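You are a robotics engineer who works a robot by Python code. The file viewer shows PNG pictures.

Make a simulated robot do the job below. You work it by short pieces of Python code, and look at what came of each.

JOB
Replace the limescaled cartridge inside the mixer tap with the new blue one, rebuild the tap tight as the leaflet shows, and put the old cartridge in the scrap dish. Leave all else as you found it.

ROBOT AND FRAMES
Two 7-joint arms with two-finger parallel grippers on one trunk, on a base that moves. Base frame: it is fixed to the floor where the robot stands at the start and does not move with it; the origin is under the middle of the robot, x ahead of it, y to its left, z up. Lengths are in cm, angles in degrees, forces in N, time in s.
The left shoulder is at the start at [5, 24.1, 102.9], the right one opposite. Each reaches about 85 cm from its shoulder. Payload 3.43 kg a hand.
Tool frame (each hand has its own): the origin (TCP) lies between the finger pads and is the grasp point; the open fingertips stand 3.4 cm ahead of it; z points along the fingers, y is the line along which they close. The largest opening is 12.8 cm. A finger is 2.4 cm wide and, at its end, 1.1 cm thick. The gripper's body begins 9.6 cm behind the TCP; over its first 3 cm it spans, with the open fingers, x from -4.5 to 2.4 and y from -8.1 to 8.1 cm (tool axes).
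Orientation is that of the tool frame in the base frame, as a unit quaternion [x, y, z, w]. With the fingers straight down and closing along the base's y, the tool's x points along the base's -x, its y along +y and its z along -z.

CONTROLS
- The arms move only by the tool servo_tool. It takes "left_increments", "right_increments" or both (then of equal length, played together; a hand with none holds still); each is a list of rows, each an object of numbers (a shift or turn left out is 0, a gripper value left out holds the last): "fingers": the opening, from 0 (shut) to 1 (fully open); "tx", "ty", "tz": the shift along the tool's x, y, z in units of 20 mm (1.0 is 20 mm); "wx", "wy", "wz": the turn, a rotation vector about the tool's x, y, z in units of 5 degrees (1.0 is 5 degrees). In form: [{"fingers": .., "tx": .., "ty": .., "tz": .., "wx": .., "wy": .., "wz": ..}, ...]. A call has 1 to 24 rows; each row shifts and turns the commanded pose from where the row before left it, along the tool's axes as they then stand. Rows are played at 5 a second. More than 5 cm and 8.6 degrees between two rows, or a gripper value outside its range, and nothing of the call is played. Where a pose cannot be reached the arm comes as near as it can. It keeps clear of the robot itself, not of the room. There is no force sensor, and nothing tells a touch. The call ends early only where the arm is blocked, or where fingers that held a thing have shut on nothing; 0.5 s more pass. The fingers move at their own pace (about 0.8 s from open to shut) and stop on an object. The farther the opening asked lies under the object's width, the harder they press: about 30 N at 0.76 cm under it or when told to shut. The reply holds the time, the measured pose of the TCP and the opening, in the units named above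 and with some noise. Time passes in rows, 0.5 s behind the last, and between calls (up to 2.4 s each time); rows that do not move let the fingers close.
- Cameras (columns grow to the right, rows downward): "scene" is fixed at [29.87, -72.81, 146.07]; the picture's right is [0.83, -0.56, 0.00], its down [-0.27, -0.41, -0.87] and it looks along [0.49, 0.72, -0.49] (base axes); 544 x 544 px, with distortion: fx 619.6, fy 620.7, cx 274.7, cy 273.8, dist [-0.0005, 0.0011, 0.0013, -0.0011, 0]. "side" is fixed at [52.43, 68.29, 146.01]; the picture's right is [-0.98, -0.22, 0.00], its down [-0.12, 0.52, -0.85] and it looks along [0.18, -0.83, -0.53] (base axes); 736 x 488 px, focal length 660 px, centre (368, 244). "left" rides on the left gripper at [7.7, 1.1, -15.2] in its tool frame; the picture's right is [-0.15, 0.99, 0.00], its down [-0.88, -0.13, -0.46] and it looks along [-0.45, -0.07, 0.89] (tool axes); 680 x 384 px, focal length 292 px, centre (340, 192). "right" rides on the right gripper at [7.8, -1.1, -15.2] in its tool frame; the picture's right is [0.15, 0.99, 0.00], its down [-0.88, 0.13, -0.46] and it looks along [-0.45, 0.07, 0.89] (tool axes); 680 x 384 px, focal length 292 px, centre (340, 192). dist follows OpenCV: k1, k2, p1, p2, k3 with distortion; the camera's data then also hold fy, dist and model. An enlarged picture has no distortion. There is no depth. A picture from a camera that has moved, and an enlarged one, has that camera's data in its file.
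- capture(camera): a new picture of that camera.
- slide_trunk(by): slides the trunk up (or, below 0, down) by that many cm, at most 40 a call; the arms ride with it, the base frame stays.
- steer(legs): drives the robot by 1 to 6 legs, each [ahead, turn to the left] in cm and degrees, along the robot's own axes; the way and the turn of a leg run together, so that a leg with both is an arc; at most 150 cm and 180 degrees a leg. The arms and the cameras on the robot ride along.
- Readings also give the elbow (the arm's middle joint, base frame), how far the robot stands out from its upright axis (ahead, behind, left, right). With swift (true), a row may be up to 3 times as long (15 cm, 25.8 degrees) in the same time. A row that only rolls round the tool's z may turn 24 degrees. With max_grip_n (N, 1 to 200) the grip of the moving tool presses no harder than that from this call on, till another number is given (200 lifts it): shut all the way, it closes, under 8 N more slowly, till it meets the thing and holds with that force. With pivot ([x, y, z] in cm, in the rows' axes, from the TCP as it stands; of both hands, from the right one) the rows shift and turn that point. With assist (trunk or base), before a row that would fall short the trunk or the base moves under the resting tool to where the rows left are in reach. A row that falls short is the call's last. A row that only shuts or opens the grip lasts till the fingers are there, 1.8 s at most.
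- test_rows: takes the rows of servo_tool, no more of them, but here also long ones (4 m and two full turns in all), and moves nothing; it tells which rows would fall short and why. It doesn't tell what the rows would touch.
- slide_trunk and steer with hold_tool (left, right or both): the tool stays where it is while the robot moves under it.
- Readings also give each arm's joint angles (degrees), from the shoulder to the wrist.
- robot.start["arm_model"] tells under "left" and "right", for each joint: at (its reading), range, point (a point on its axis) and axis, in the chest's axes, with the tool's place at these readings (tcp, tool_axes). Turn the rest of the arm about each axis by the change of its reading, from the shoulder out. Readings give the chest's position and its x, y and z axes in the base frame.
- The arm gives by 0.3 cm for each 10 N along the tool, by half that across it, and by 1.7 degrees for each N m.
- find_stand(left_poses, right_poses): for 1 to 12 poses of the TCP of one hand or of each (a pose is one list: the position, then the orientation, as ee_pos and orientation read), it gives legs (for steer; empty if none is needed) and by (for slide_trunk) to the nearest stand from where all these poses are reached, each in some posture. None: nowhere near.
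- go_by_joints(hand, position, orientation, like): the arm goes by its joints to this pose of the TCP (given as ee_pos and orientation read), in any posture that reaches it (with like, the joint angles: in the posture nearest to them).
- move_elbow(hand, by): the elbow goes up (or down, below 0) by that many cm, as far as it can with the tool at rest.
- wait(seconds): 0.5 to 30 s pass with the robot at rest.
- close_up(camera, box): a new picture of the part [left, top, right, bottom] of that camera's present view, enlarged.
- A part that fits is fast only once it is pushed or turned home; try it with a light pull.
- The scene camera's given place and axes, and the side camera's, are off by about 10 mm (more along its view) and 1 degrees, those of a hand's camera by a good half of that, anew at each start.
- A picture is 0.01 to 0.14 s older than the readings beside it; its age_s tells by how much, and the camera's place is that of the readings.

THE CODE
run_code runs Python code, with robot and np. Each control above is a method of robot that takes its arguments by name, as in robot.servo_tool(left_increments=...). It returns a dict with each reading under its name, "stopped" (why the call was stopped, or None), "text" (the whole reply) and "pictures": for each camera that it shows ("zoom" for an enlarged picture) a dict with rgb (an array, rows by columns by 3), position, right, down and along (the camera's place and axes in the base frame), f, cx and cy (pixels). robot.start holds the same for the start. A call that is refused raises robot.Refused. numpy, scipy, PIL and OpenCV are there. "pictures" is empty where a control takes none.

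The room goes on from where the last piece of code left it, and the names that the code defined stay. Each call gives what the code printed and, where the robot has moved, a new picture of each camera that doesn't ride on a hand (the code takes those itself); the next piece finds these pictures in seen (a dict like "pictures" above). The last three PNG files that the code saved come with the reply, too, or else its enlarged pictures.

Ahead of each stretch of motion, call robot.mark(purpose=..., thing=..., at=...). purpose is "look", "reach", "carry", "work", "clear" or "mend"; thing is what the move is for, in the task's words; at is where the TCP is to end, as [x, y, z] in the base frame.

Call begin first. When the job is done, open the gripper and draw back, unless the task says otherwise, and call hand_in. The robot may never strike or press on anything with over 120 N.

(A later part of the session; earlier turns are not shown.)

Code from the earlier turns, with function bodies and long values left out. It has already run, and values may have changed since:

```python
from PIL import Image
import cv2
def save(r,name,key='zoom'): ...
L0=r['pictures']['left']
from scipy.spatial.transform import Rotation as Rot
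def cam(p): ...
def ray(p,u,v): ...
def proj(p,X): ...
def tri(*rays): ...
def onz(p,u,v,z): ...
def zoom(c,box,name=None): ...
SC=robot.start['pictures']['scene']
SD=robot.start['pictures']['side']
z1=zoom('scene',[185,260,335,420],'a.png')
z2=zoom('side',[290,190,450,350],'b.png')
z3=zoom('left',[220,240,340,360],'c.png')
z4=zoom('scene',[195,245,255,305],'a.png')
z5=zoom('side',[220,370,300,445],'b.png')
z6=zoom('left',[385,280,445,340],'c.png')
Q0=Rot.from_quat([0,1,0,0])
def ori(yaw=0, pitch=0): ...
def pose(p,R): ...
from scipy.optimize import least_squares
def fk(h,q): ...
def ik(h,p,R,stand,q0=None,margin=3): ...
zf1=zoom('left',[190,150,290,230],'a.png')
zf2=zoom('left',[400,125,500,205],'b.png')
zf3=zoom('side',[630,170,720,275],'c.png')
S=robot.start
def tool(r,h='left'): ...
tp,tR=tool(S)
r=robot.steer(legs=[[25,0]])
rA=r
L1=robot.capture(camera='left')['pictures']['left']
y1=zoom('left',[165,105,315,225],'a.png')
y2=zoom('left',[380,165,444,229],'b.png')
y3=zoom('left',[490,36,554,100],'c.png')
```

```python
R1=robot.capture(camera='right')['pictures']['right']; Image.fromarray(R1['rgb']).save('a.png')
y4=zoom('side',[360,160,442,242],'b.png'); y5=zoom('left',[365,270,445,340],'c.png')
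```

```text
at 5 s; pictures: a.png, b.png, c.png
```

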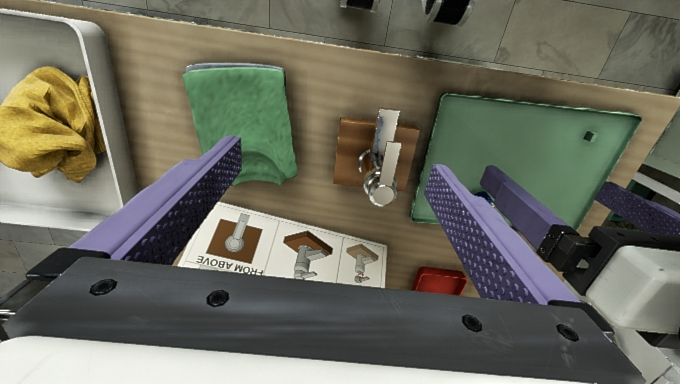

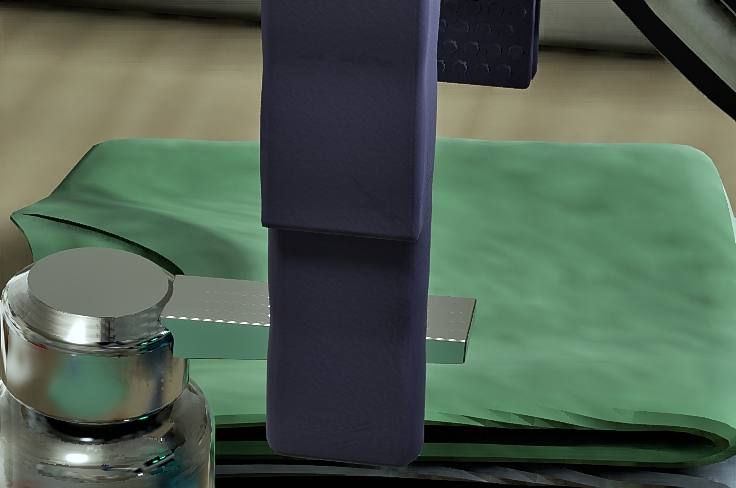

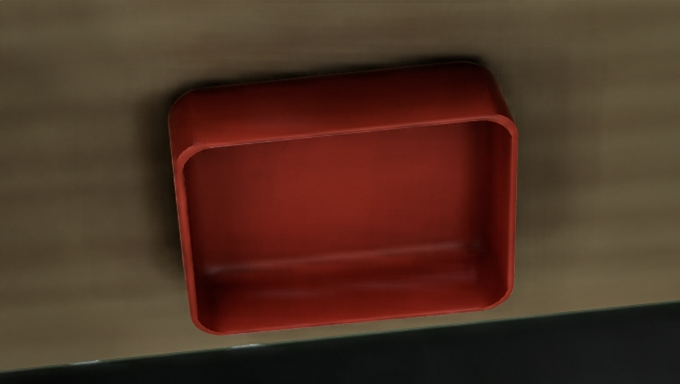

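```python
y6=zoom('right',[325,103,430,213],'a.png'); y7=zoom('right',[205,120,465,220],'b.png'); y8=zoom('right',[560,105,624,169],'c.png')
```

```text
at 5 s; pictures: a.png, b.png, c.png
```

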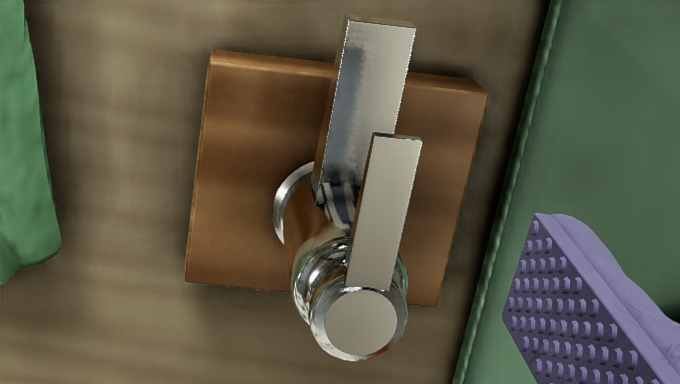

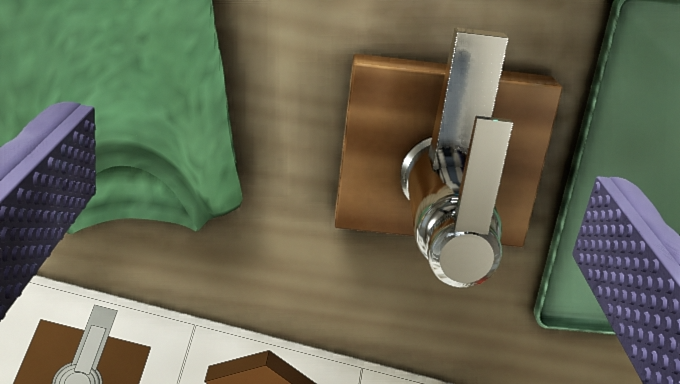

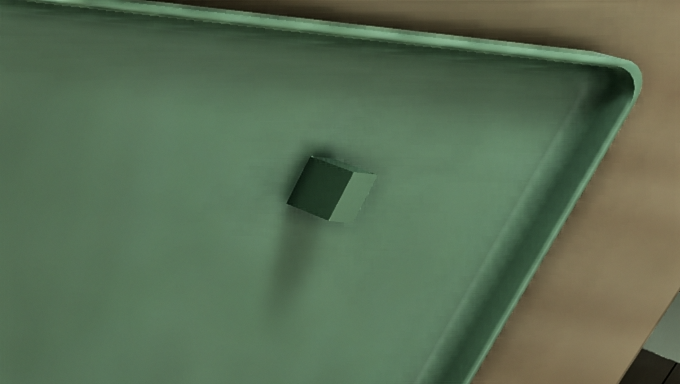

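```python
zs=dict(cam(z1)); zs.update(f=3375.3,cx=1113.9,cy=238.6)
OB=[]  # (camera, view id, pic, point name, u, v)
def add(c,vid,p,**pts):
    for k,(u,v) in pts.items(): OB.append((c,vid,cam(p),k,u,v))
add('scene',None,z1,A=(256,469),D=(495,362),spR=(93,320),spL=(56,285),lvR=(138,129),lvL=(115,110),top=(298,59),Ab=(256,520))
add('side',None,z2,B=(459,418),C=(177,387),D=(249,209),spR=(575,210),spL=(569,247),lvR=(518,61),lvL=(514,82),top=(325,52),Bb=(457,467))
add('left','L0',z3,A=(195,118),B=(449,80),C=(493,239),D=(262,270),spR=(246,119),spL=(307,110),lvR=(231,298),lvL=(275,292),Ab=(210,82),Bb=(451,48))
add('left','L1',y1,A=(155,135),B=(475,73),C=(540,327),spR=(188,50),spL=(270,36),lvR=(131,196),lvL=(191,186))
add('right','R1',y6,A=(208,63),B=(487,93),C=(436,306),D=(185,281),spR=(348,20),spL=(416,28),lvR=(374,135),lvL=(422,140),top=(361,323))
add('scene',None,z4,stem=(249,120)); add('side',None,z5,stem=(334,80)); add('left','L0',z6,stem=(388,299)); add('left','L1',y2,stem=(389,273.5))
add('side',None,y4,top=(99,282),lvR=(476,299))
add('scene',None,zs,g1=(201,233),g2=(243,221),g3=(234,212),g4=(192,224),g1b=(207,277),g2b=(249,265))
add('left','L1',y3,g1=(362,158),g2=(356,236),g3=(393,229),g4=(401,153),g1b=(316,155),g2b=(310,230))
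add('right','R1',y8,g1=(353,171),g2=(329,220),g3=(352,222),g4=(376,174),g1b=(311,156),g2b=(286,203))
FB=[] # fingertip obs: (camera, pic, tool pose, sx, sy, width, u, v, sigma)
def addf(c,p,T,w,sig,*a):
    for sx,sy,u,v in a: FB.append((c,cam(p),T,sx,sy,w,u,v,sig))
addf('left',zf1,tool(S),12.8,.03,(1,-1,306,122),(-1,-1,357,277)); addf('left',zf2,tool(S),12.8,.03,(1,1,296,105),(-1,1,295,273))
addf('right',y7,tool(rA,'right'),12.8,.04,(1,-1,94,107),(-1,-1,96,193),(1,1,598,177),(-1,1,573,257))
addf('side',zf3,tool(S),12.8,.08,(1,-1,388,120),(-1,-1,280,110)); addf('side',y4,tool(rA),12.8,.08,(1,-1,531,89))
def corr(p,c):
    M=np.array([p['right'],p['down'],p['along']]).T
    U,_,Vt=np.linalg.svd(M); M=U@Vt
    M2=M@Rot.from_rotvec(np.radians(c[3:6])).as_matrix()
    q=dict(p); q['position']=p['position']+M@c[:3]; q['right'],q['down'],q['along']=M2.T
    if len(c)>6: q['f']=p['f']*(1+c[6])
    return q
CN=['scene','side','left','right']
def solve(sf=1e-4,verbose=True,extra=None):
    global CC,PT,VV,FG
    names=sorted({o[3] for o in OB}); views=sorted({o[1] for o in OB if o[1]})
    X0=[tri(*[ray(o[2],o[4],o[5]) for o in OB if o[3]==n])[0] for n in names]
    x0=np.r_[np.zeros(28),np.zeros(6*len(views)),np.ravel(X0),1.17,3.4,0]
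    def un(x):
        C={c:x[7*i:7*i+7] for i,c in enumerate(CN)}; V={v:x[28+6*i:34+6*i] for i,v in enumerate(views)}
        k=28+6*len(views); P={n:x[k+3*i:k+3*i+3] for i,n in enumerate(names)}
        return C,V,P,x[-3:]
    def err(q,X,u,v):
        return (proj(q,X)-[u,v])*((X-q['position'])@q['along'])/q['f']
    def f(x):
        C,V,P,G=un(x); r=[]
        for c,vid,p,n,u,v in OB:
            cc=C[c]+(np.r_[V[vid],0] if vid else 0)
            r+=list(err(corr(p,cc),P[n],u,v)/(0.08 if n[0] in 'ABCD' else 0.03))
        for c,p,T,sx,sy,w,u,v,s in FB:
            r+=list(err(corr(p,C[c]),T[0]+T[1].apply([sx*G[0],sy*(w/2+G[2]),G[1]]),u,v)/s)
        for c in CN:
            k=1 if c in('scene','side') else .6
            r+=list(C[c]/np.array([k,k,2*k,k,k,k,sf]))
        for v in views: r+=list(V[v]/np.array([.06]*3+[.12]*3))
        r+=[(G[0]-1.17)/.05,(G[1]-3.4)/.05,G[2]/.05]
        r+=[(P[a][2]-P[b][2])/.04 for a,b in ['AB','BC','CD']]
        if extra: r+=extra(P)
        return np.array(r)
    s=least_squares(f,x0,loss='soft_l1',f_scale=2,x_scale='jac')
    CC,VV,PT,FG=un(s.x)
    if verbose:
        print('cost',s.cost,len(s.fun)-len(x0))
        sd=un(np.sqrt(np.diag(np.linalg.inv(s.jac.T@s.jac))))
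        for c in CN: print(c,CC[c].round(3).tolist())
        for v in views: print(v,VV[v])
        for n in names: print(n,PT[n],sd[2][n])
        print(FG)
        for i,o in enumerate(OB):
            if np.abs(s.fun[2*i:2*i+2]).max()>2.5: print('bad',o[0],o[1],o[3],s.fun[2*i:2*i+2])
        print(s.fun[2*len(OB):2*len(OB)+2*len(FB)])
solve(); solve(0.03)
```

```text
cost 24.423895816145258 105
scene [-0.706, 0.389, -1.888, 0.751, -0.491, -0.868, -0.0]
side [-0.302, 0.102, 0.179, -0.055, 0.407, 0.466, 0.0]
left [0.008, -0.577, 1.616, 0.336, 0.629, -0.198, 0.0]
right [0.242, -0.196, 0.024, -0.692, 0.188, 0.055, -0.0]
L0 [-0.03  0.01 -0.06 -0.01 -0.03 -0.05]
L1 [ 0.   -0.02  0.06  0.04  0.02  0.08]
R1 [ 0.02  0.03 -0.02 -0.07  0.04  0.03]
A [ 63.74 -15.36  89.18] [0.13 0.13 0.17]
Ab [ 63.69 -15.29  86.33] [0.15 0.15 0.19]
B [63.09 -0.48 89.18] [0.11 0.12 0.17]
Bb [63.2  -0.6  86.26] [0.14 0.15 0.2 ]
C [75.96 -0.04 89.19] [0.15 0.13 0.17]
D [ 76.49 -14.86  89.19] [0.16 0.14 0.17]
g1 [59.18 32.83 88.29] [0.12 0.18 0.24]
g1b [59.2  32.85 86.48] [0.12 0.19 0.25]
g2 [60.79 32.95 88.27] [0.12 0.18 0.24]
g2b [60.81 32.93 86.46] [0.12 0.19 0.25]
g3 [60.75 33.73 88.29] [0.12 0.19 0.25]
g4 [59.17 33.66 88.27] [0.12 0.19 0.25]
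lvL [ 62.16  -6.9  102.71] [0.08 0.08 0.12]
lvR [ 62.23  -8.84 102.72] [0.08 0.08 0.12]
spL [59.29 -6.42 94.81] [0.09 0.1  0.14]
spR [59.4  -9.55 94.83] [0.09 0.1  0.14]
stem [76.67 17.56 93.38] [0.12 0.12 0.17]
top [ 70.66  -7.57 102.9 ] [0.1  0.09 0.13]
[1.18 3.4  0.06]
[-0.13  0.14  0.38  0.2   0.28 -0.28 -0.32  0.02  0.4   0.03 -0.27  0.2
 -0.08  0.06 -0.25 -0.7   0.46 -0.39  0.35 -0.25 -0.81  0.22]
cost 24.02127260327957 105
scene [-0.819, 0.377, -1.272, 0.731, -0.404, -0.889, -0.007]
side [-0.363, 0.129, -0.359, -0.042, 0.433, 0.472, 0.007]
left [0.016, -0.582, 1.672, 0.325, 0.607, -0.202, -0.001]
right [0.269, -0.208, 0.141, -0.719, 0.117, 0.044, -0.003]
L0 [-0.03  0.01 -0.06 -0.01 -0.04 -0.05]
L1 [-0.   -0.02  0.05  0.03  0.01  0.08]
R1 [ 0.02  0.03 -0.01 -0.08  0.04  0.03]
A [ 63.76 -15.4   89.16] [0.14 0.16 0.18]
Ab [ 63.71 -15.32  86.31] [0.16 0.17 0.2 ]
B [63.12 -0.51 89.16] [0.13 0.13 0.18]
Bb [63.22 -0.63 86.23] [0.15 0.16 0.21]
C [75.98 -0.07 89.17] [0.16 0.15 0.18]
D [ 76.52 -14.9   89.17] [0.18 0.17 0.18]
g1 [59.21 32.83 88.23] [0.15 0.2  0.27]
g1b [59.22 32.85 86.41] [0.16 0.21 0.28]
g2 [60.82 32.95 88.21] [0.15 0.2  0.27]
g2b [60.84 32.93 86.39] [0.16 0.21 0.28]
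g3 [60.78 33.73 88.23] [0.15 0.21 0.28]
g4 [59.2  33.66 88.2 ] [0.15 0.21 0.28]
lvL [ 62.18  -6.92 102.68] [0.09 0.09 0.13]
lvR [ 62.25  -8.86 102.69] [0.09 0.09 0.13]
spL [59.31 -6.44 94.78] [0.11 0.11 0.15]
spR [59.42 -9.58 94.8 ] [0.11 0.11 0.15]
stem [76.72 17.55 93.34] [0.14 0.14 0.19]
top [ 70.68  -7.59 102.87] [0.11 0.11 0.14]
[1.17 3.39 0.04]
[-0.1   0.12  0.43  0.16  0.27 -0.28 -0.34  0.03  0.29  0.   -0.32  0.18
 -0.    0.07 -0.19 -0.66  0.27 -0.41  0.27 -0.26 -0.64  0.23]
at 5 s; pictures: none, as the robot has not moved
```

```python
solve(verbose=False)
def Z(c,box,name=None):
    p=zoom(c,box,name); return corr(p,CC[c])
def look(c,X,size,name=None):
    # enlarged, corrected picture about world point X, 'size' cm across
    p=corr(robot.capture(camera=c)['pictures'][c],CC[c]); u,v=proj(p,X); d=(np.array(X)-p['position'])@p['along']
    h=size/2*p['f']/d; H,W=p['rgb'].shape[:2]
    return Z(c,[max(0,u-h),max(0,v-h),min(W,u+h),min(H,v+h)],name)
def rect(p,C,half,name=None,n=800,grid=True):
    # resample picture on vertical plane through C facing the camera
    C=np.array(C,float); d=C-p['position']; e=np.array([d[1],-d[0],0]); e/=np.linalg.norm(e)
    s=np.linspace(-half,half,n); A,B=np.meshgrid(s,-s)
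    X=C+A[...,None]*e+B[...,None]*np.array([0,0,1.]); uv=proj(p,X.reshape(-1,3)).reshape(n,n,2).astype('float32')
    im=cv2.remap(p['rgb'],uv[...,0],uv[...,1],cv2.INTER_CUBIC)
    if grid:
        for z in range(int(C[2]-half),int(C[2]+half)+2):
            y=int(round((half-(z-C[2]))/2/half*(n-1))); cv2.line(im,(0,y),(40,y),(255,255,0),1); cv2.putText(im,str(z),(42,y+4),0,.45,(255,255,0),1)
    if name: Image.fromarray(im).save(name)
    return im
def circ(p,cs,name=None,pts=(),k=1.5,gain=1):
    im=cv2.resize(p['rgb'],None,fx=k,fy=k,interpolation=cv2.INTER_CUBIC)
    if gain!=1: im=(255*(im/255.)**(1/gain)).astype('uint8')
    t=np.linspace(0,2*np.pi,48,endpoint=False)
    cols=[(255,0,0),(255,255,0),(0,255,255),(255,0,255),(0,255,0),(255,128,0)]
    for i,(x,y,z,r) in enumerate(cs):
        for u,v in proj(p,np.c_[x+r*np.cos(t),y+r*np.sin(t),z+0*t]): cv2.circle(im,(int(u*k*16),int(v*k*16)),20,cols[i%6],-1,cv2.LINE_AA,4)
    for X in pts:
        u,v=proj(p,X); cv2.circle(im,(int(u*k*16),int(v*k*16)),36,(0,255,0),-1,cv2.LINE_AA,4)
    if name: Image.fromarray(im).save(name)
    return im
AX=np.array([70.66,-7.57])
a=look('scene',[68,-7.6,99],15); b=look('side',[68,-7.6,99],11)
cs=[(*AX,102.9,1.55),(*AX,102.4,1.95),(*AX,100.3,1.95),(*AX,99,2.6),(*AX,96,2.6)]
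circ(a,cs,'a.png'); circ(b,cs,'b.png');
```

```text
at 5 s; pictures: a.png, b.png
```

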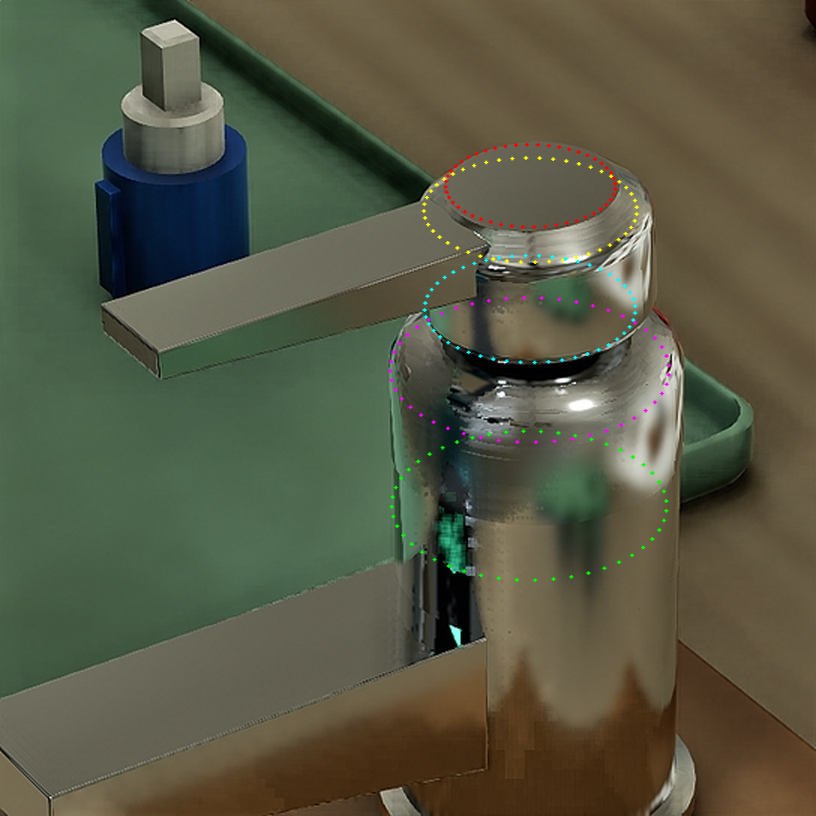

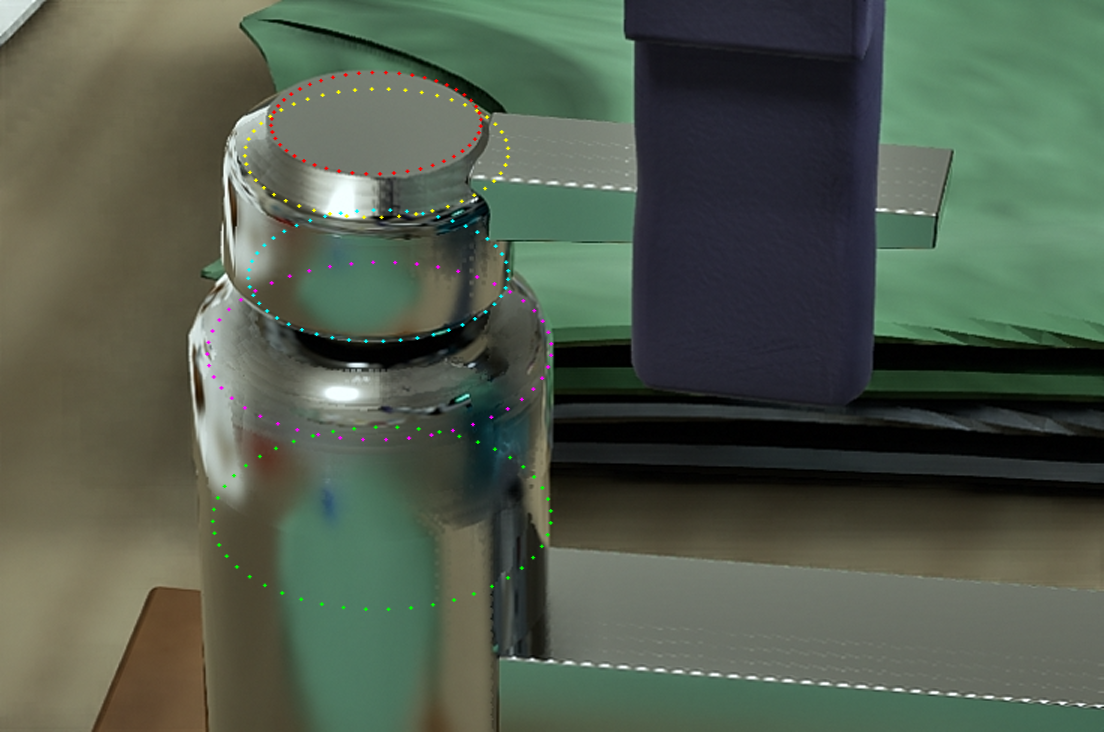

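```python
from scipy.spatial.transform import Slerp
CMD={h:list(tool(rA,h)) for h in('left','right')}; GR={'left':1.,'right':1.}; LOG=[]; last=rA
def path(h,wps,v=3.5,w=7.,rad=4.,n=None):
    # wps: list of (pos, Rot or None); rounded polyline, eased in and out
    P=[CMD[h][0]]; Rs=[CMD[h][1]]
    for p,R in wps: P.append(np.array(p,float)); Rs.append(Rs[-1] if R is None else R)
    pts=[np.r_[P[0],0]]; Pp=[np.r_[p,i] for i,p in enumerate(P)]
    for i in range(1,len(P)-1):
        l0=np.linalg.norm(P[i]-P[i-1]); l1=np.linalg.norm(P[i+1]-P[i])
        a=Pp[i]+(Pp[i-1]-Pp[i])*min(.5,rad/max(l0,1e-6)); b=Pp[i]+(Pp[i+1]-Pp[i])*min(.5,rad/max(l1,1e-6))
        for t in np.linspace(0,1,15): pts.append((1-t)**2*a+2*t*(1-t)*Pp[i]+t*t*b)
    pts.append(Pp[-1]); pts=np.array(pts); sl=Slerp(np.arange(len(Rs)),Rot.concatenate(Rs)); RR=sl(pts[:,3])
    dt=np.maximum(np.linalg.norm(np.diff(pts[:,:3],axis=0),axis=1)/v,np.degrees((RR[:-1].inv()*RR[1:]).magnitude())/w)+1e-9
    T=np.r_[0,np.cumsum(dt)]
    if n is None: n=max(2,int(np.ceil(T[-1]+2)))
    k=np.arange(n); wt=np.minimum(1,np.minimum(k+1,n-k)/3.); s=np.cumsum(wt)/wt.sum()*T[-1]
    q=np.array([np.interp(s,T,pts[:,j]) for j in range(4)]).T
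    return [(x[:3],sl(min(x[3],len(Rs)-1))) for x in q]
def torows(h,poses,fing=None):
    p,R=CMD[h]; rows=[]
    for i,(p2,R2) in enumerate(poses):
        t=R.inv().apply(p2-p)/2; w=np.degrees((R.inv()*R2).as_rotvec())/5
        row={k:round(float(x),5) for k,x in zip(['tx','ty','tz','wx','wy','wz'],np.r_[t,w])}
        if fing and i in fing: row['fingers']=float(np.clip(fing[i]/12.8,0,1))
        rows.append(row); p,R=p2,R2
    return rows
def report(r,hs=('left',)):
    for h in hs:
        p,R=tool(r,h); print(h,'at',p,'off',p-CMD[h][0],'rot off',np.degrees((R*CMD[h][1].inv()).as_rotvec()),'w',r[h+'_width'],'q',r[h+'_joint angles'],'chest z',r['chest position'][2],'stopped',r['stopped'])
def play(left=None,right=None,lf=None,rf=None,**kw):
    global last
    n=max(len(left or []),len(right or [])); D={}
    for h,ps,f in(('left',left,lf),('right',right,rf)):
        if ps: ps=ps+[ps[-1]]*(n-len(ps)); D[h]=(ps,torows(h,ps,f))
    for i in range(0,n,24):
        r=robot.servo_tool(**{h+'_increments':D[h][1][i:i+24] for h in D},**kw); last=r
        for h in D: CMD[h]=list(D[h][0][min(n,i+24)-1]); LOG.append((h,tuple(CMD[h]),tool(r,h),r[h+'_width']))
        report(r,D)
        if r['stopped']: print(r['text']); raise RuntimeError('stopped')
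    return r
def stay(h,n=1): return [tuple(CMD[h])]*n
ST=(24.92,0,0,115.9); SCc=corr(SC,CC['scene']); SDc=corr(SD,CC['side'])
for p in ([48,-20,127],[50,-26,127],[54,-28,129],[45,-28,120],[42,-30,110]):
    q,e,el=ik('right',p,ori(0),ST,rA['right_joint angles'],margin=0); print(p,q.round(0),round(e,2),el,proj(SCc,el),proj(SCc,np.array(p)+[0,7,-3.4]),proj(SCc,np.array(p)+[0,-7,-3.4]))
print(proj(SCc,[70.7,-7.6,112]),proj(SCc,[68.6,33.6,88]))
```

```text
[48, -20, 127] [ 154.   47.  -92.  107.  -30.  115. -105.] 0.0 [ 39.96 -45.22 136.36] [158.54 162.94] [114.52 182.11] [170.6  229.37]
[50, -26, 127] [ 170.   51. -116.  106.  -33.  115. -124.] 0.25 [ 34.39 -47.22 136.18] [ 60.86 200.47] [155.21 196.43] [223.11 249.68]
[54, -28, 129] [ 170.   47. -123.   96.  -37.  115. -135.] 0.83 [ 34.89 -45.67 137.72] [ 56.57 155.77] [199.32 175.95] [276.75 225.62]
[45, -28, 120] [ 168.   67. -109.  125.  -33.  115. -113.] 0.0 [ 33.51 -51.87 129.39] [ 95.99 384.42] [122.22 279.1 ] [184.17 349.5 ]
[42, -30, 110] [ 147.   85.  -91.  144.  -38.  115. -109.] 0.41 [ 32.53 -54.83 119.79] [123.25 588.51] [111.93 380.58] [169.67 468.13]
[268.31 219.77] [150.65 260.74]
at 5 s; pictures: none, as the robot has not moved
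```

```python
AX=np.array([70.78,-7.57]); YAW=2.1
robot.mark(purpose='reach',thing='tap lever',at=[70.8,-7.6,104.0])
r=play(left=path('left',[([*AX,108.5],ori(YAW))]),right=path('right',[([47,-19,127],None)]),lf={1:6.6})
rB=r
x1=zoom('left',[270,150,410,290],'a.png'); x2=zoom('side',[315,155,425,250],'b.png'); x3=zoom('scene',[205,230,305,330],'c.png')
```

```text
left at [ 70.71  -7.74 108.47] off [-0.07 -0.17 -0.03] rot off [ 0.46 -0.11 -0.15] w 6.61 q [118.4, -6.1, -100.5, 62.4, 120.7, -92.1, 68.3] chest z 115.86 stopped None
right at [ 47.08 -19.07 126.88] off [ 0.08 -0.07 -0.12] rot off [0. 0. 0.] w 12.78 q [152.9, 45.4, -89.1, 108.2, -29.3, 114.4, -102.3] chest z 115.86 stopped None
at 7 s; pictures: scene, side, a.png, b.png, c.png
```

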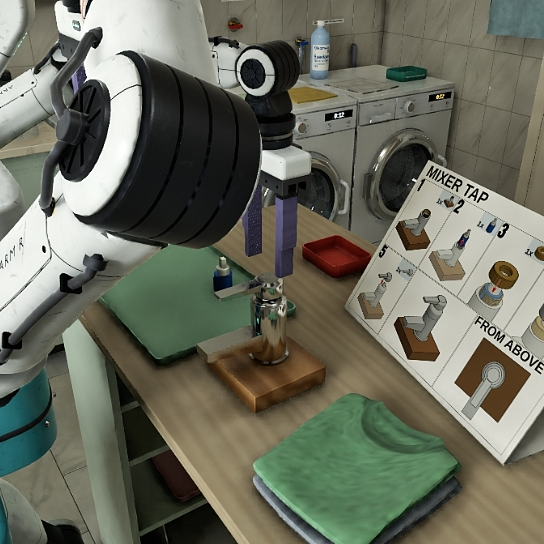

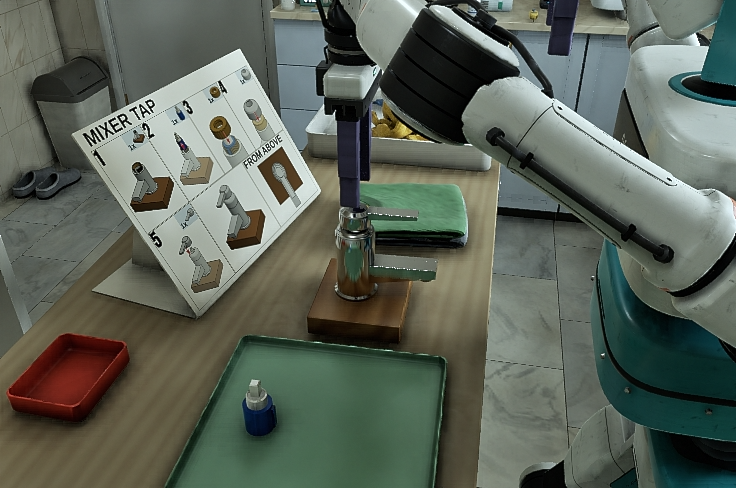

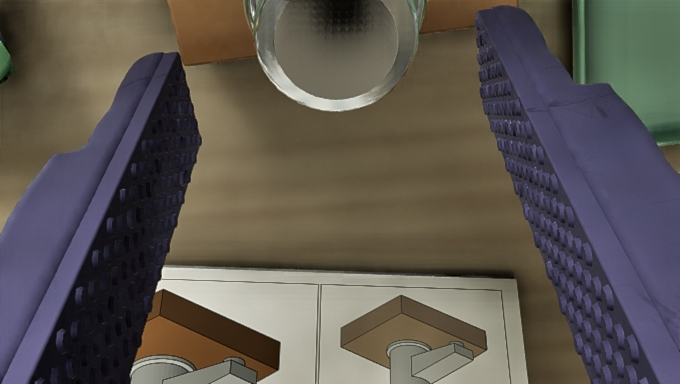

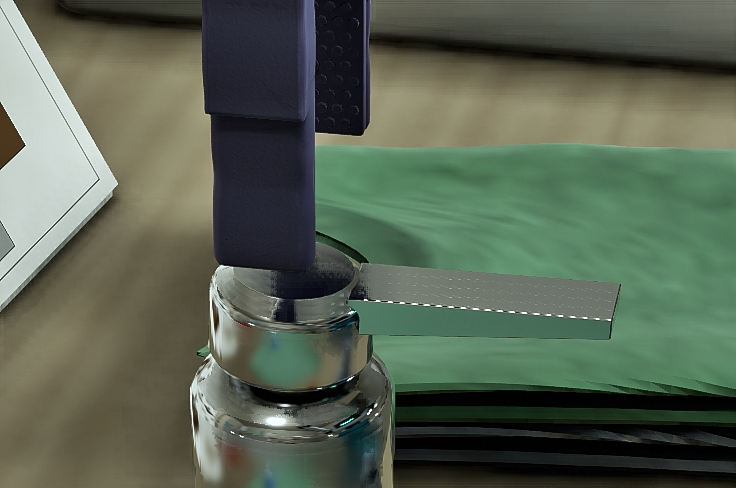

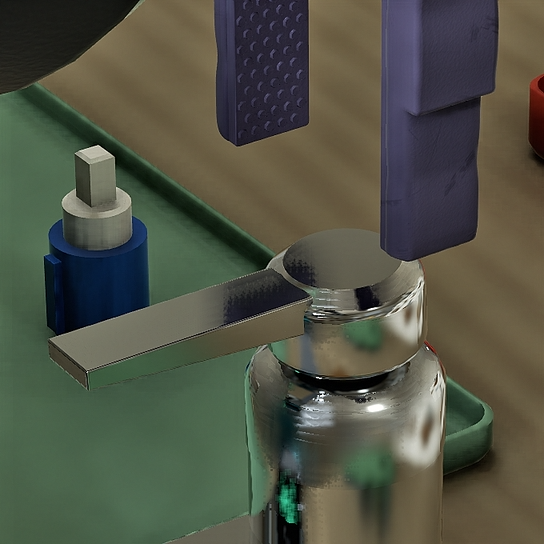

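```python
x4=zoom('left',[260,40,420,190],'a.png')
L2=robot.capture(camera='left')['pictures']['left']; Image.fromarray(L2['rgb']).save('b.png')
def tips(r,h='left',w=None):
    p,R=tool(r,h); w=r[h+'_width'] if w is None else w
    return [p+R.apply([sx*FG[0],sy*(w/2+FG[2]),FG[1]]) for sx in(1,-1) for sy in (1,-1)]
for c,p in(('left',x1),('side',x2),('scene',x3)): print(c,proj(corr(p,CC[c]),np.array(tips(rB))).round(1).tolist())
for n in PT: print(n,proj(corr(x4,CC['left']),PT[n]),end='; ')
def fkw(r,h='left'):
    P,M,_=fk(h,r[h+'_joint angles']); A=np.array(r['chest axes']).T
    return A@P+r['chest position'],Rot.from_matrix(A@M)
p,R=fkw(rB); print('\n',p,np.degrees((R*ori(YAW).inv()).as_rotvec())); print(rB['text'])
```

```text
left [[475.0, 18.3], [178.8, 57.6], [481.3, 111.9], [201.2, 147.2]]
side [[313.8, 256.0], [360.5, 138.2], [221.6, 248.2], [273.9, 131.4]]
scene [[239.1, 149.4], [382.5, 251.4], [311.6, 127.2], [457.1, 226.6]]
A [121.27  55.12]; Ab [139.06  50.24]; B [494.65  -7.03]; Bb [478.23  -2.57]; C [507.19 302.67]; D [195.3  345.54]; g1 [1417.11 -238.71]; g1b [1355.6  -224.12]; g2 [1395.95 -183.69]; g2b [1335.87 -172.44]; g3 [1419.18 -187.96]; g4 [1440.52 -241.75]; lvL [327.18 -31.85]; lvR [242.12 -18.01]; spL [ 332.75 -129.74]; spR [ 230.09 -112.83]; stem [957.26 310.46]; top [337.86 325.13]; 
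 [ 70.71  -7.68 108.52] [ 0.35 -0.29 -0.05]
clock: 6.6
left_ee_pos: [70.71, -7.74, 108.47]
left_orientation: [-0.017, 1.0, 0.004, 0.001]
left_width: 6.61
left_joint angles: [118.4, -6.1, -100.5, 62.4, 120.7, -92.1, 68.3]
left_elbow: [57.25, 18.89, 130.22]
right_ee_pos: [47.08, -19.07, 126.88]
right_orientation: [-0.001, 1.0, 0.0, 0.0]
right_width: 12.78
right_joint angles: [152.9, 45.4, -89.1, 108.2, -29.3, 114.4, -102.3]
right_elbow: [40.5, -44.61, 136.41]
left joints allow a turn about the tool's z of: [240.0, -110.0]
right joints allow a turn about the tool's z of: [280.0, -70.0]
trunk travel left (down, up): [-33.0, 7.1]
robot x, y, heading: [24.96, -0.22, -0.0]
stands out: [50.2, 28.0, 29.7, 50.8]
chest position: [24.9, -0.02, 115.86]
chest axes: [[1.0, 0.0017, 0.0], [-0.0017, 1.0, -0.0001], [0.0, 0.0001, 1.0]]
at 7 s; pictures: a.png, b.png
```

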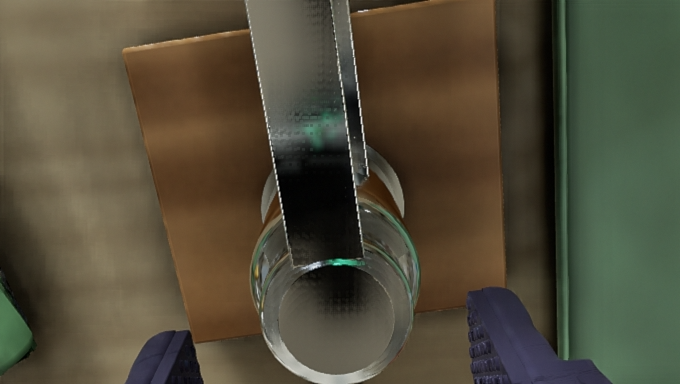

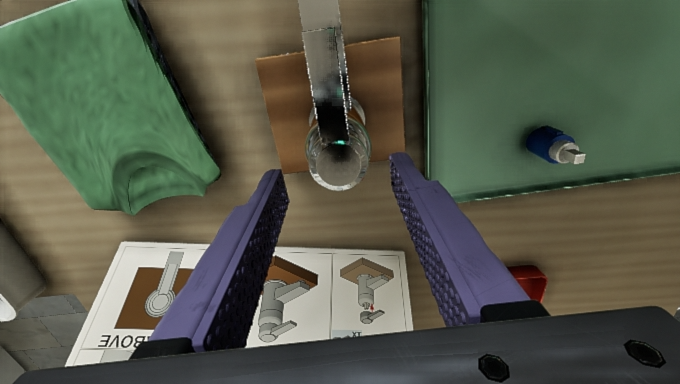

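```python
x5=zoom('left',[285,10,415,74],'a.png'); x6=zoom('left',[520,112,600,180],'b.png')
for n in ['lvL','lvR','B']: print(n,proj(corr(x5,CC['left']),PT[n]))
print(proj(corr(x6,CC['left']),PT['stem']))
```

```text
lvL [261.5  116.48]
lvR [ 87.7  144.75]
B [603.7 167.2]
[459.26 278.31]
at 7 s; pictures: a.png, b.png
```

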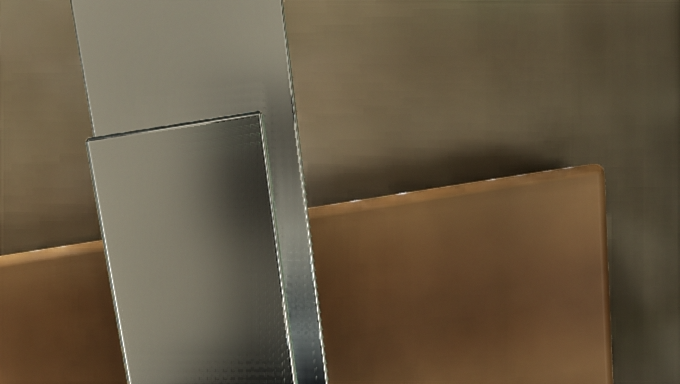

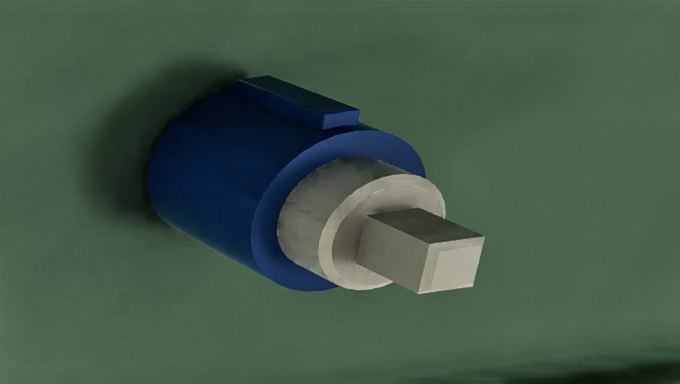

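```python
add('left','L2',x4,A=(123,52),D=(192,344),top=(336,322)); add('left','L2',x5,lvL=(260,112),lvR=(87,139),B=(603,166)); add('left','L2',x6,stem=(456,269))
T=tool(rB)
addf('left',x1,T,6.6,.03,(1,1,475,12),(1,-1,178,53),(-1,-1,202,142),(-1,1,482,107)); addf('side',x2,T,6.6,.06,(1,-1,362,135)); addf('scene',x3,T,6.6,.06,(1,1,236,146),(-1,1,309,123))
solve()
cs=[(*AX,102.3,2.1),(*AX,100.35,2.1),(*AX,98.8,2.7),(*AX,89.6,3.2)]
circ(corr(x4,CC['left']),cs,'a.png'); circ(corr(x2,CC['side']),cs,'b.png'); circ(corr(z1,CC['scene']),cs,'c.png',k=2);
```

```text
cost 43.36635309403316 133
scene [-0.601, 0.45, -1.975, 0.724, -0.52, -0.725, -0.0]
side [-0.317, -0.009, 0.112, -0.173, 0.401, 0.418, 0.0]
left [0.002, -0.489, 1.633, 0.426, 0.637, -0.112, 0.0]
right [0.215, -0.163, 0.023, -0.599, 0.247, 0.1, -0.0]
L0 [-0.02 -0.01 -0.07  0.03 -0.02 -0.08]
L1 [ 0.   -0.04  0.1   0.08  0.02  0.05]
L2 [-0.01  0.02 -0.   -0.06 -0.01  0.04]
R1 [-0.01  0.04 -0.01 -0.09 -0.01  0.04]
A [ 63.73 -15.37  89.05] [0.07 0.08 0.09]
Ab [ 63.69 -15.31  86.19] [0.1  0.1  0.13]
B [63.13 -0.49 89.05] [0.07 0.07 0.09]
Bb [63.21 -0.6  86.14] [0.1  0.11 0.15]
C [75.99 -0.05 89.05] [0.09 0.08 0.09]
D [ 76.52 -14.93  89.05] [0.09 0.08 0.1 ]
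g1 [59.2  32.88 88.22] [0.09 0.13 0.19]
g1b [59.22 32.9  86.41] [0.09 0.13 0.2 ]
g2 [60.82 33.   88.2 ] [0.09 0.13 0.19]
g2b [60.83 32.98 86.38] [0.09 0.13 0.19]
g3 [60.77 33.78 88.22] [0.09 0.14 0.19]
g4 [59.2  33.71 88.2 ] [0.09 0.14 0.2 ]
lvL [ 62.19  -6.92 102.62] [0.04 0.04 0.07]
lvR [ 62.25  -8.86 102.63] [0.04 0.04 0.07]
spL [59.3  -6.43 94.71] [0.05 0.05 0.08]
spR [59.4  -9.57 94.72] [0.05 0.06 0.08]
stem [76.71 17.56 93.28] [0.07 0.07 0.1 ]
top [ 70.7   -7.61 102.79] [0.04 0.04 0.07]
[1.18 3.4  0.06]
[-0.34 -1.61  0.3  -1.32  0.46 -2.76 -0.01 -2.24  0.47  0.02 -0.22  0.34
  0.03 -0.12 -0.12 -0.76  0.52 -0.41  0.37 -0.32 -0.46 -0.15  0.02  2.36
  0.66  1.57 -0.44  2.48 -0.44  1.8  -0.11  0.32  0.38  0.09  0.2   0.36]
at 7 s; pictures: a.png, b.png, c.png
```

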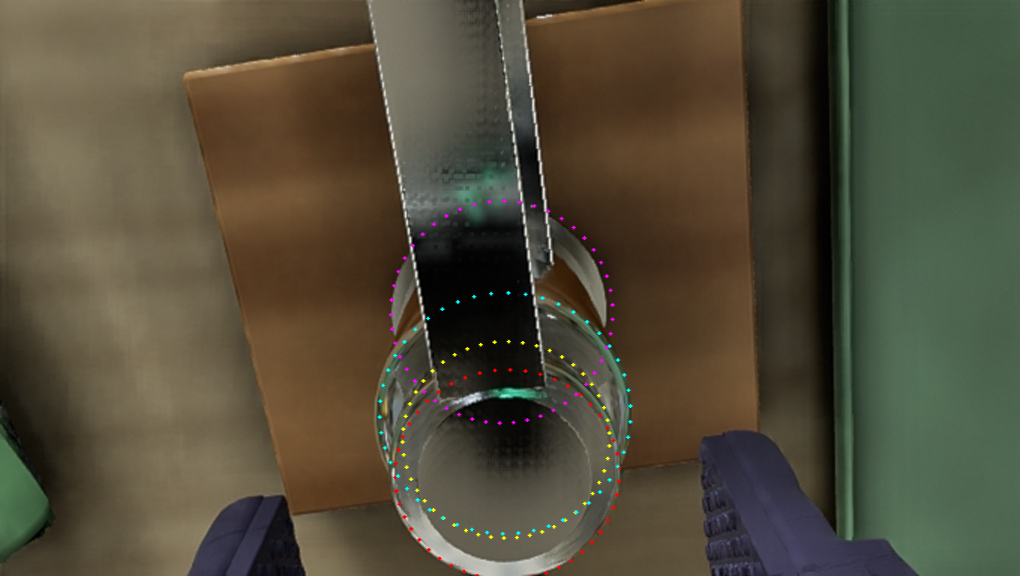

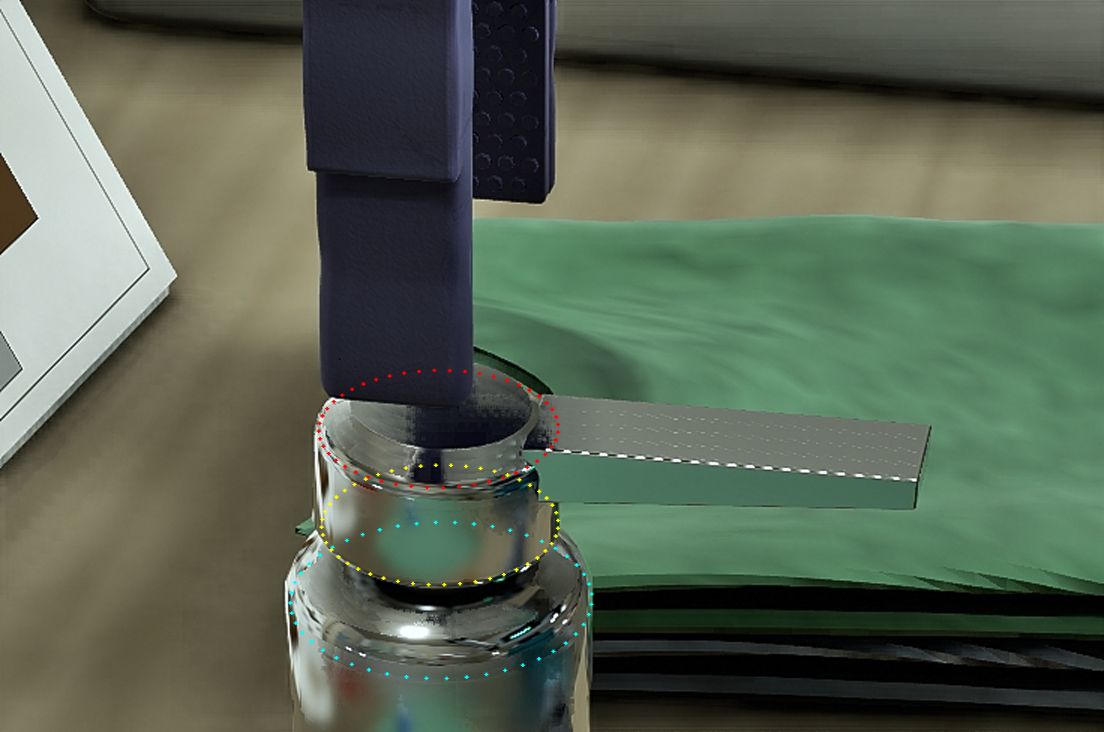

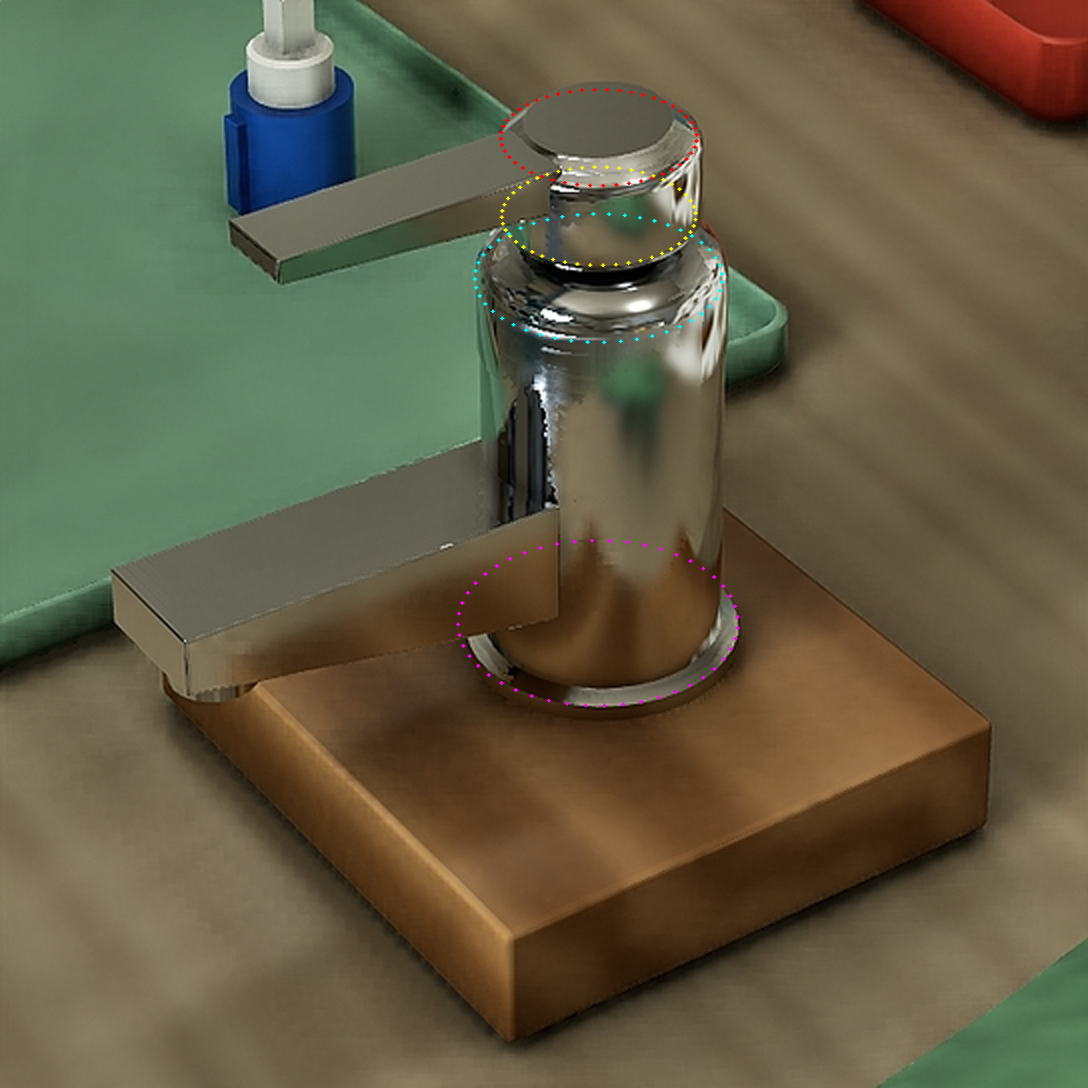

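```python
def camR(p): return Rot.from_matrix(np.array([p['right'],p['down'],p['along']]).T)
Rref=tool(S)[1].inv()*camR(L0)
for r,p in((S,L0),(rA,L1),(rB,L2)):
    for T in (tool(r),fkw(r)):
        print(T[1].inv().apply(p['position']-T[0]),np.degrees((T[1].inv()*camR(p)*Rref.inv()).as_rotvec()))
```

```text
[  7.7    1.05 -15.14] [0. 0. 0.]
[  7.74   1.11 -15.01] [ 0.17 -0.03 -0.17]
[  7.81   1.06 -15.33] [ 0.08 -0.13  0.05]
[  7.84   1.   -15.34] [ 0.24 -0.04 -0.07]
[  7.91   1.17 -15.12] [ 0.31 -0.15 -0.17]
[  7.86   1.09 -15.09] [ 0.2   0.03 -0.07]
at 7 s; pictures: none, as the robot has not moved
```

```python
MT=[]
def addmount(r,p):
    for T in (tool(r),fkw(r)): MT.append((T[1].inv().apply(p['position']-T[0]),T[1].inv()*camR(p)))
for r,p in((S,L0),(rA,L1),(rB,L2)): addmount(r,p)
def mount(): return np.mean([m[0] for m in MT],0),Rot.concatenate([m[1] for m in MT]).mean()
def fromcam(p):
    mp,mR=mount(); R=camR(p)*mR.inv(); return p['position']-R.apply(mp),R
def fuse(r,p):
    Ts=[tool(r),fkw(r),fromcam(p)]
    return np.mean([t[0] for t in Ts],0),Rot.concatenate([t[1] for t in Ts]).mean()
def repose(p,T):
    mp,mR=mount(); q=dict(p); q['position']=T[0]+T[1].apply(mp); q['right'],q['down'],q['along']=(T[1]*mR).as_matrix().T; return q
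VT={'L0':fuse(S,L0),'L1':fuse(rA,L1),'L2':fuse(rB,L2)}
def refresh():
    for i,o in enumerate(OB):
        if o[0]=='left': OB[i]=(o[0],o[1],repose(o[2],VT[o[1]]))+o[3:]
    for i,o in enumerate(FB):
        if o[0]=='right': continue
        T=min(VT.values(),key=lambda t:np.linalg.norm(t[0]-o[2][0]))
        FB[i]=(o[0],repose(o[1],T) if o[0]=='left' else o[1],T)+o[3:]
refresh(); solve(verbose=False); print(PT['top'],PT['stem'],CC['left'],VV)
def now(sync=0.):
    global TN
    p=robot.capture(camera='left')['pictures']['left']; addmount(last,p); TN=fuse(last,p)
    dp=TN[0]-CMD['left'][0]; dr=(TN[1]*CMD['left'][1].inv()).as_rotvec()
    print('fused',TN[0],'vs down',np.degrees((TN[1]*Q0.inv()).as_rotvec()),'off',dp,np.degrees(dr))
    if sync: CMD['left']=[CMD['left'][0]+sync*dp,Rot.from_rotvec(sync*dr)*CMD['left'][1]]
    return TN
def Z(c,box,name=None):
    p=zoom(c,box,name)
    return corr(repose(p,TN) if c=='left' else p,CC[c])
now(0.9)
print(PT['top'][:2]+[0.16,0])
```

```text
[ 70.69  -7.59 102.79] [76.68 17.56 93.27] [ 0.06 -0.48  1.66  0.47  0.57 -0.14  0.  ] {'L0': array([-0.  ,  0.  , -0.03,  0.03,  0.01, -0.07]), 'L1': array([-0.03, -0.01,  0.01,  0.04, -0.02,  0.05]), 'L2': array([-0.01, -0.02, -0.01, -0.01, -0.02,  0.  ]), 'R1': array([ 0.01,  0.05, -0.  , -0.1 ,  0.03,  0.03])}
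fused [ 70.69  -7.7  108.48] vs down [ 0.38 -0.21  2.01] off [-0.09 -0.13 -0.02] [ 0.38 -0.2  -0.09]
[70.85 -7.59]
at 7 s; pictures: none, as the robot has not moved
```

```python
AX=np.array([70.85,-7.59])
ps=path('left',[([*AX,103.95],ori(YAW))],v=1.8)
play(left=ps+[ps[-1]],lf={len(ps):0}); T_lever=now()
a=look('scene',[68,-7.6,101],15,'a.png'); b=look('side',[68,-7.6,101],11,'b.png'); hl0=Z('left',[250,70,430,230],'c.png')
```

```text
left at [ 70.85  -7.54 104.11] off [0.   0.05 0.16] rot off [-0.23 -0.12 -0.15] w 4.29 q [114.1, -4.6, -102.0, 66.9, 117.5, -87.3, 70.3] chest z 115.86 stopped None
fused [ 70.9   -7.54 104.06] vs down [-0.19 -0.08  2.05] off [0.05 0.05 0.11] [-0.19 -0.08 -0.05]
at 9 s; pictures: scene, side, a.png, b.png, c.png
```

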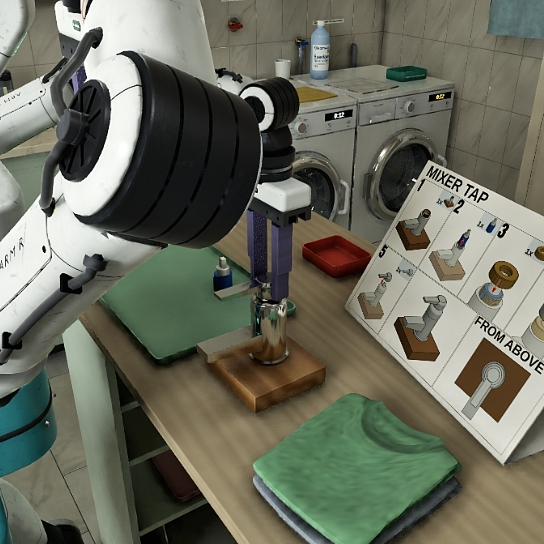

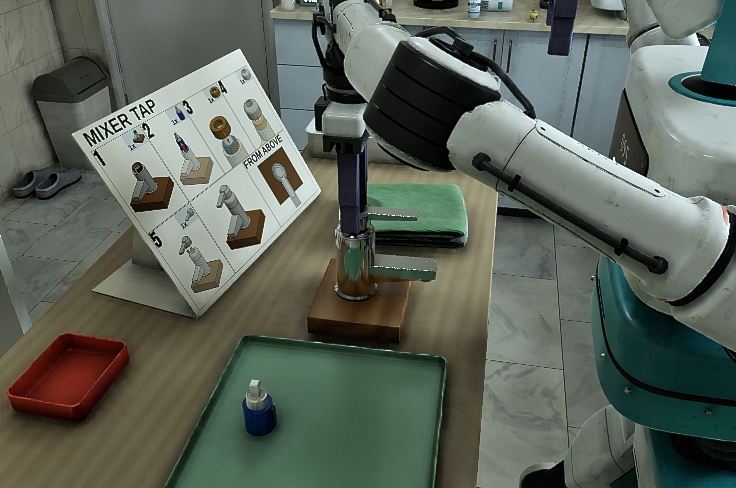

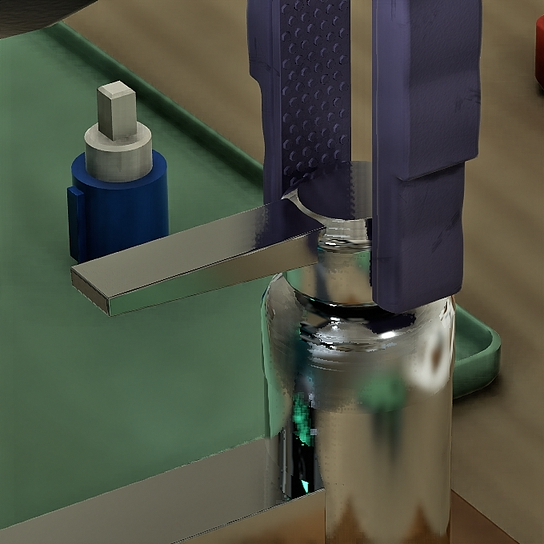

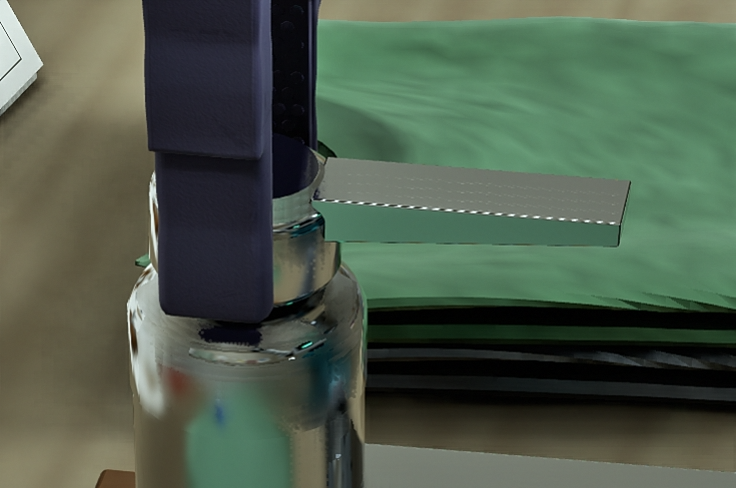

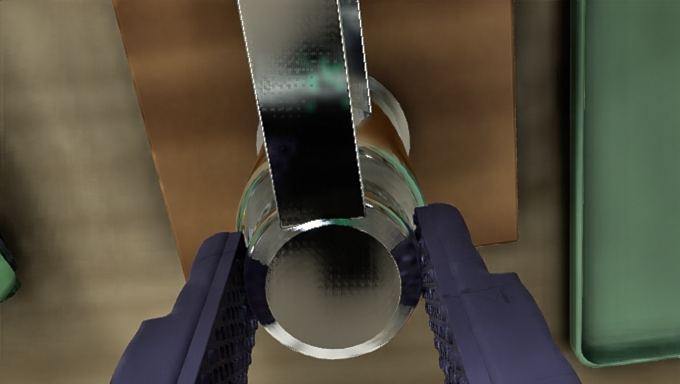

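```python
hl0b=Z('left',[270,20,400,110]); C_lever=tuple(CMD['left'])
robot.mark(purpose='work',thing='tap lever',at=[*AX,105.5])
play(left=path('left',[([*AX,105.5],None)],v=0.6)); now()
a=Z('scene',[185,260,335,420],'a.png'); b=Z('side',[290,190,450,350],'b.png')
```

```text
left at [ 70.9   -7.42 105.46] off [ 0.05  0.17 -0.04] rot off [-0.11 -0.12 -0.15] w 4.29 q [115.8, -4.8, -102.0, 65.9, 119.1, -88.3, 69.5] chest z 115.9 stopped None
fused [ 70.85  -7.42 105.48] vs down [-0.1  -0.09  2.02] off [-0.    0.17 -0.02] [-0.1  -0.09 -0.08]
at 10 s; pictures: scene, side, a.png, b.png
```

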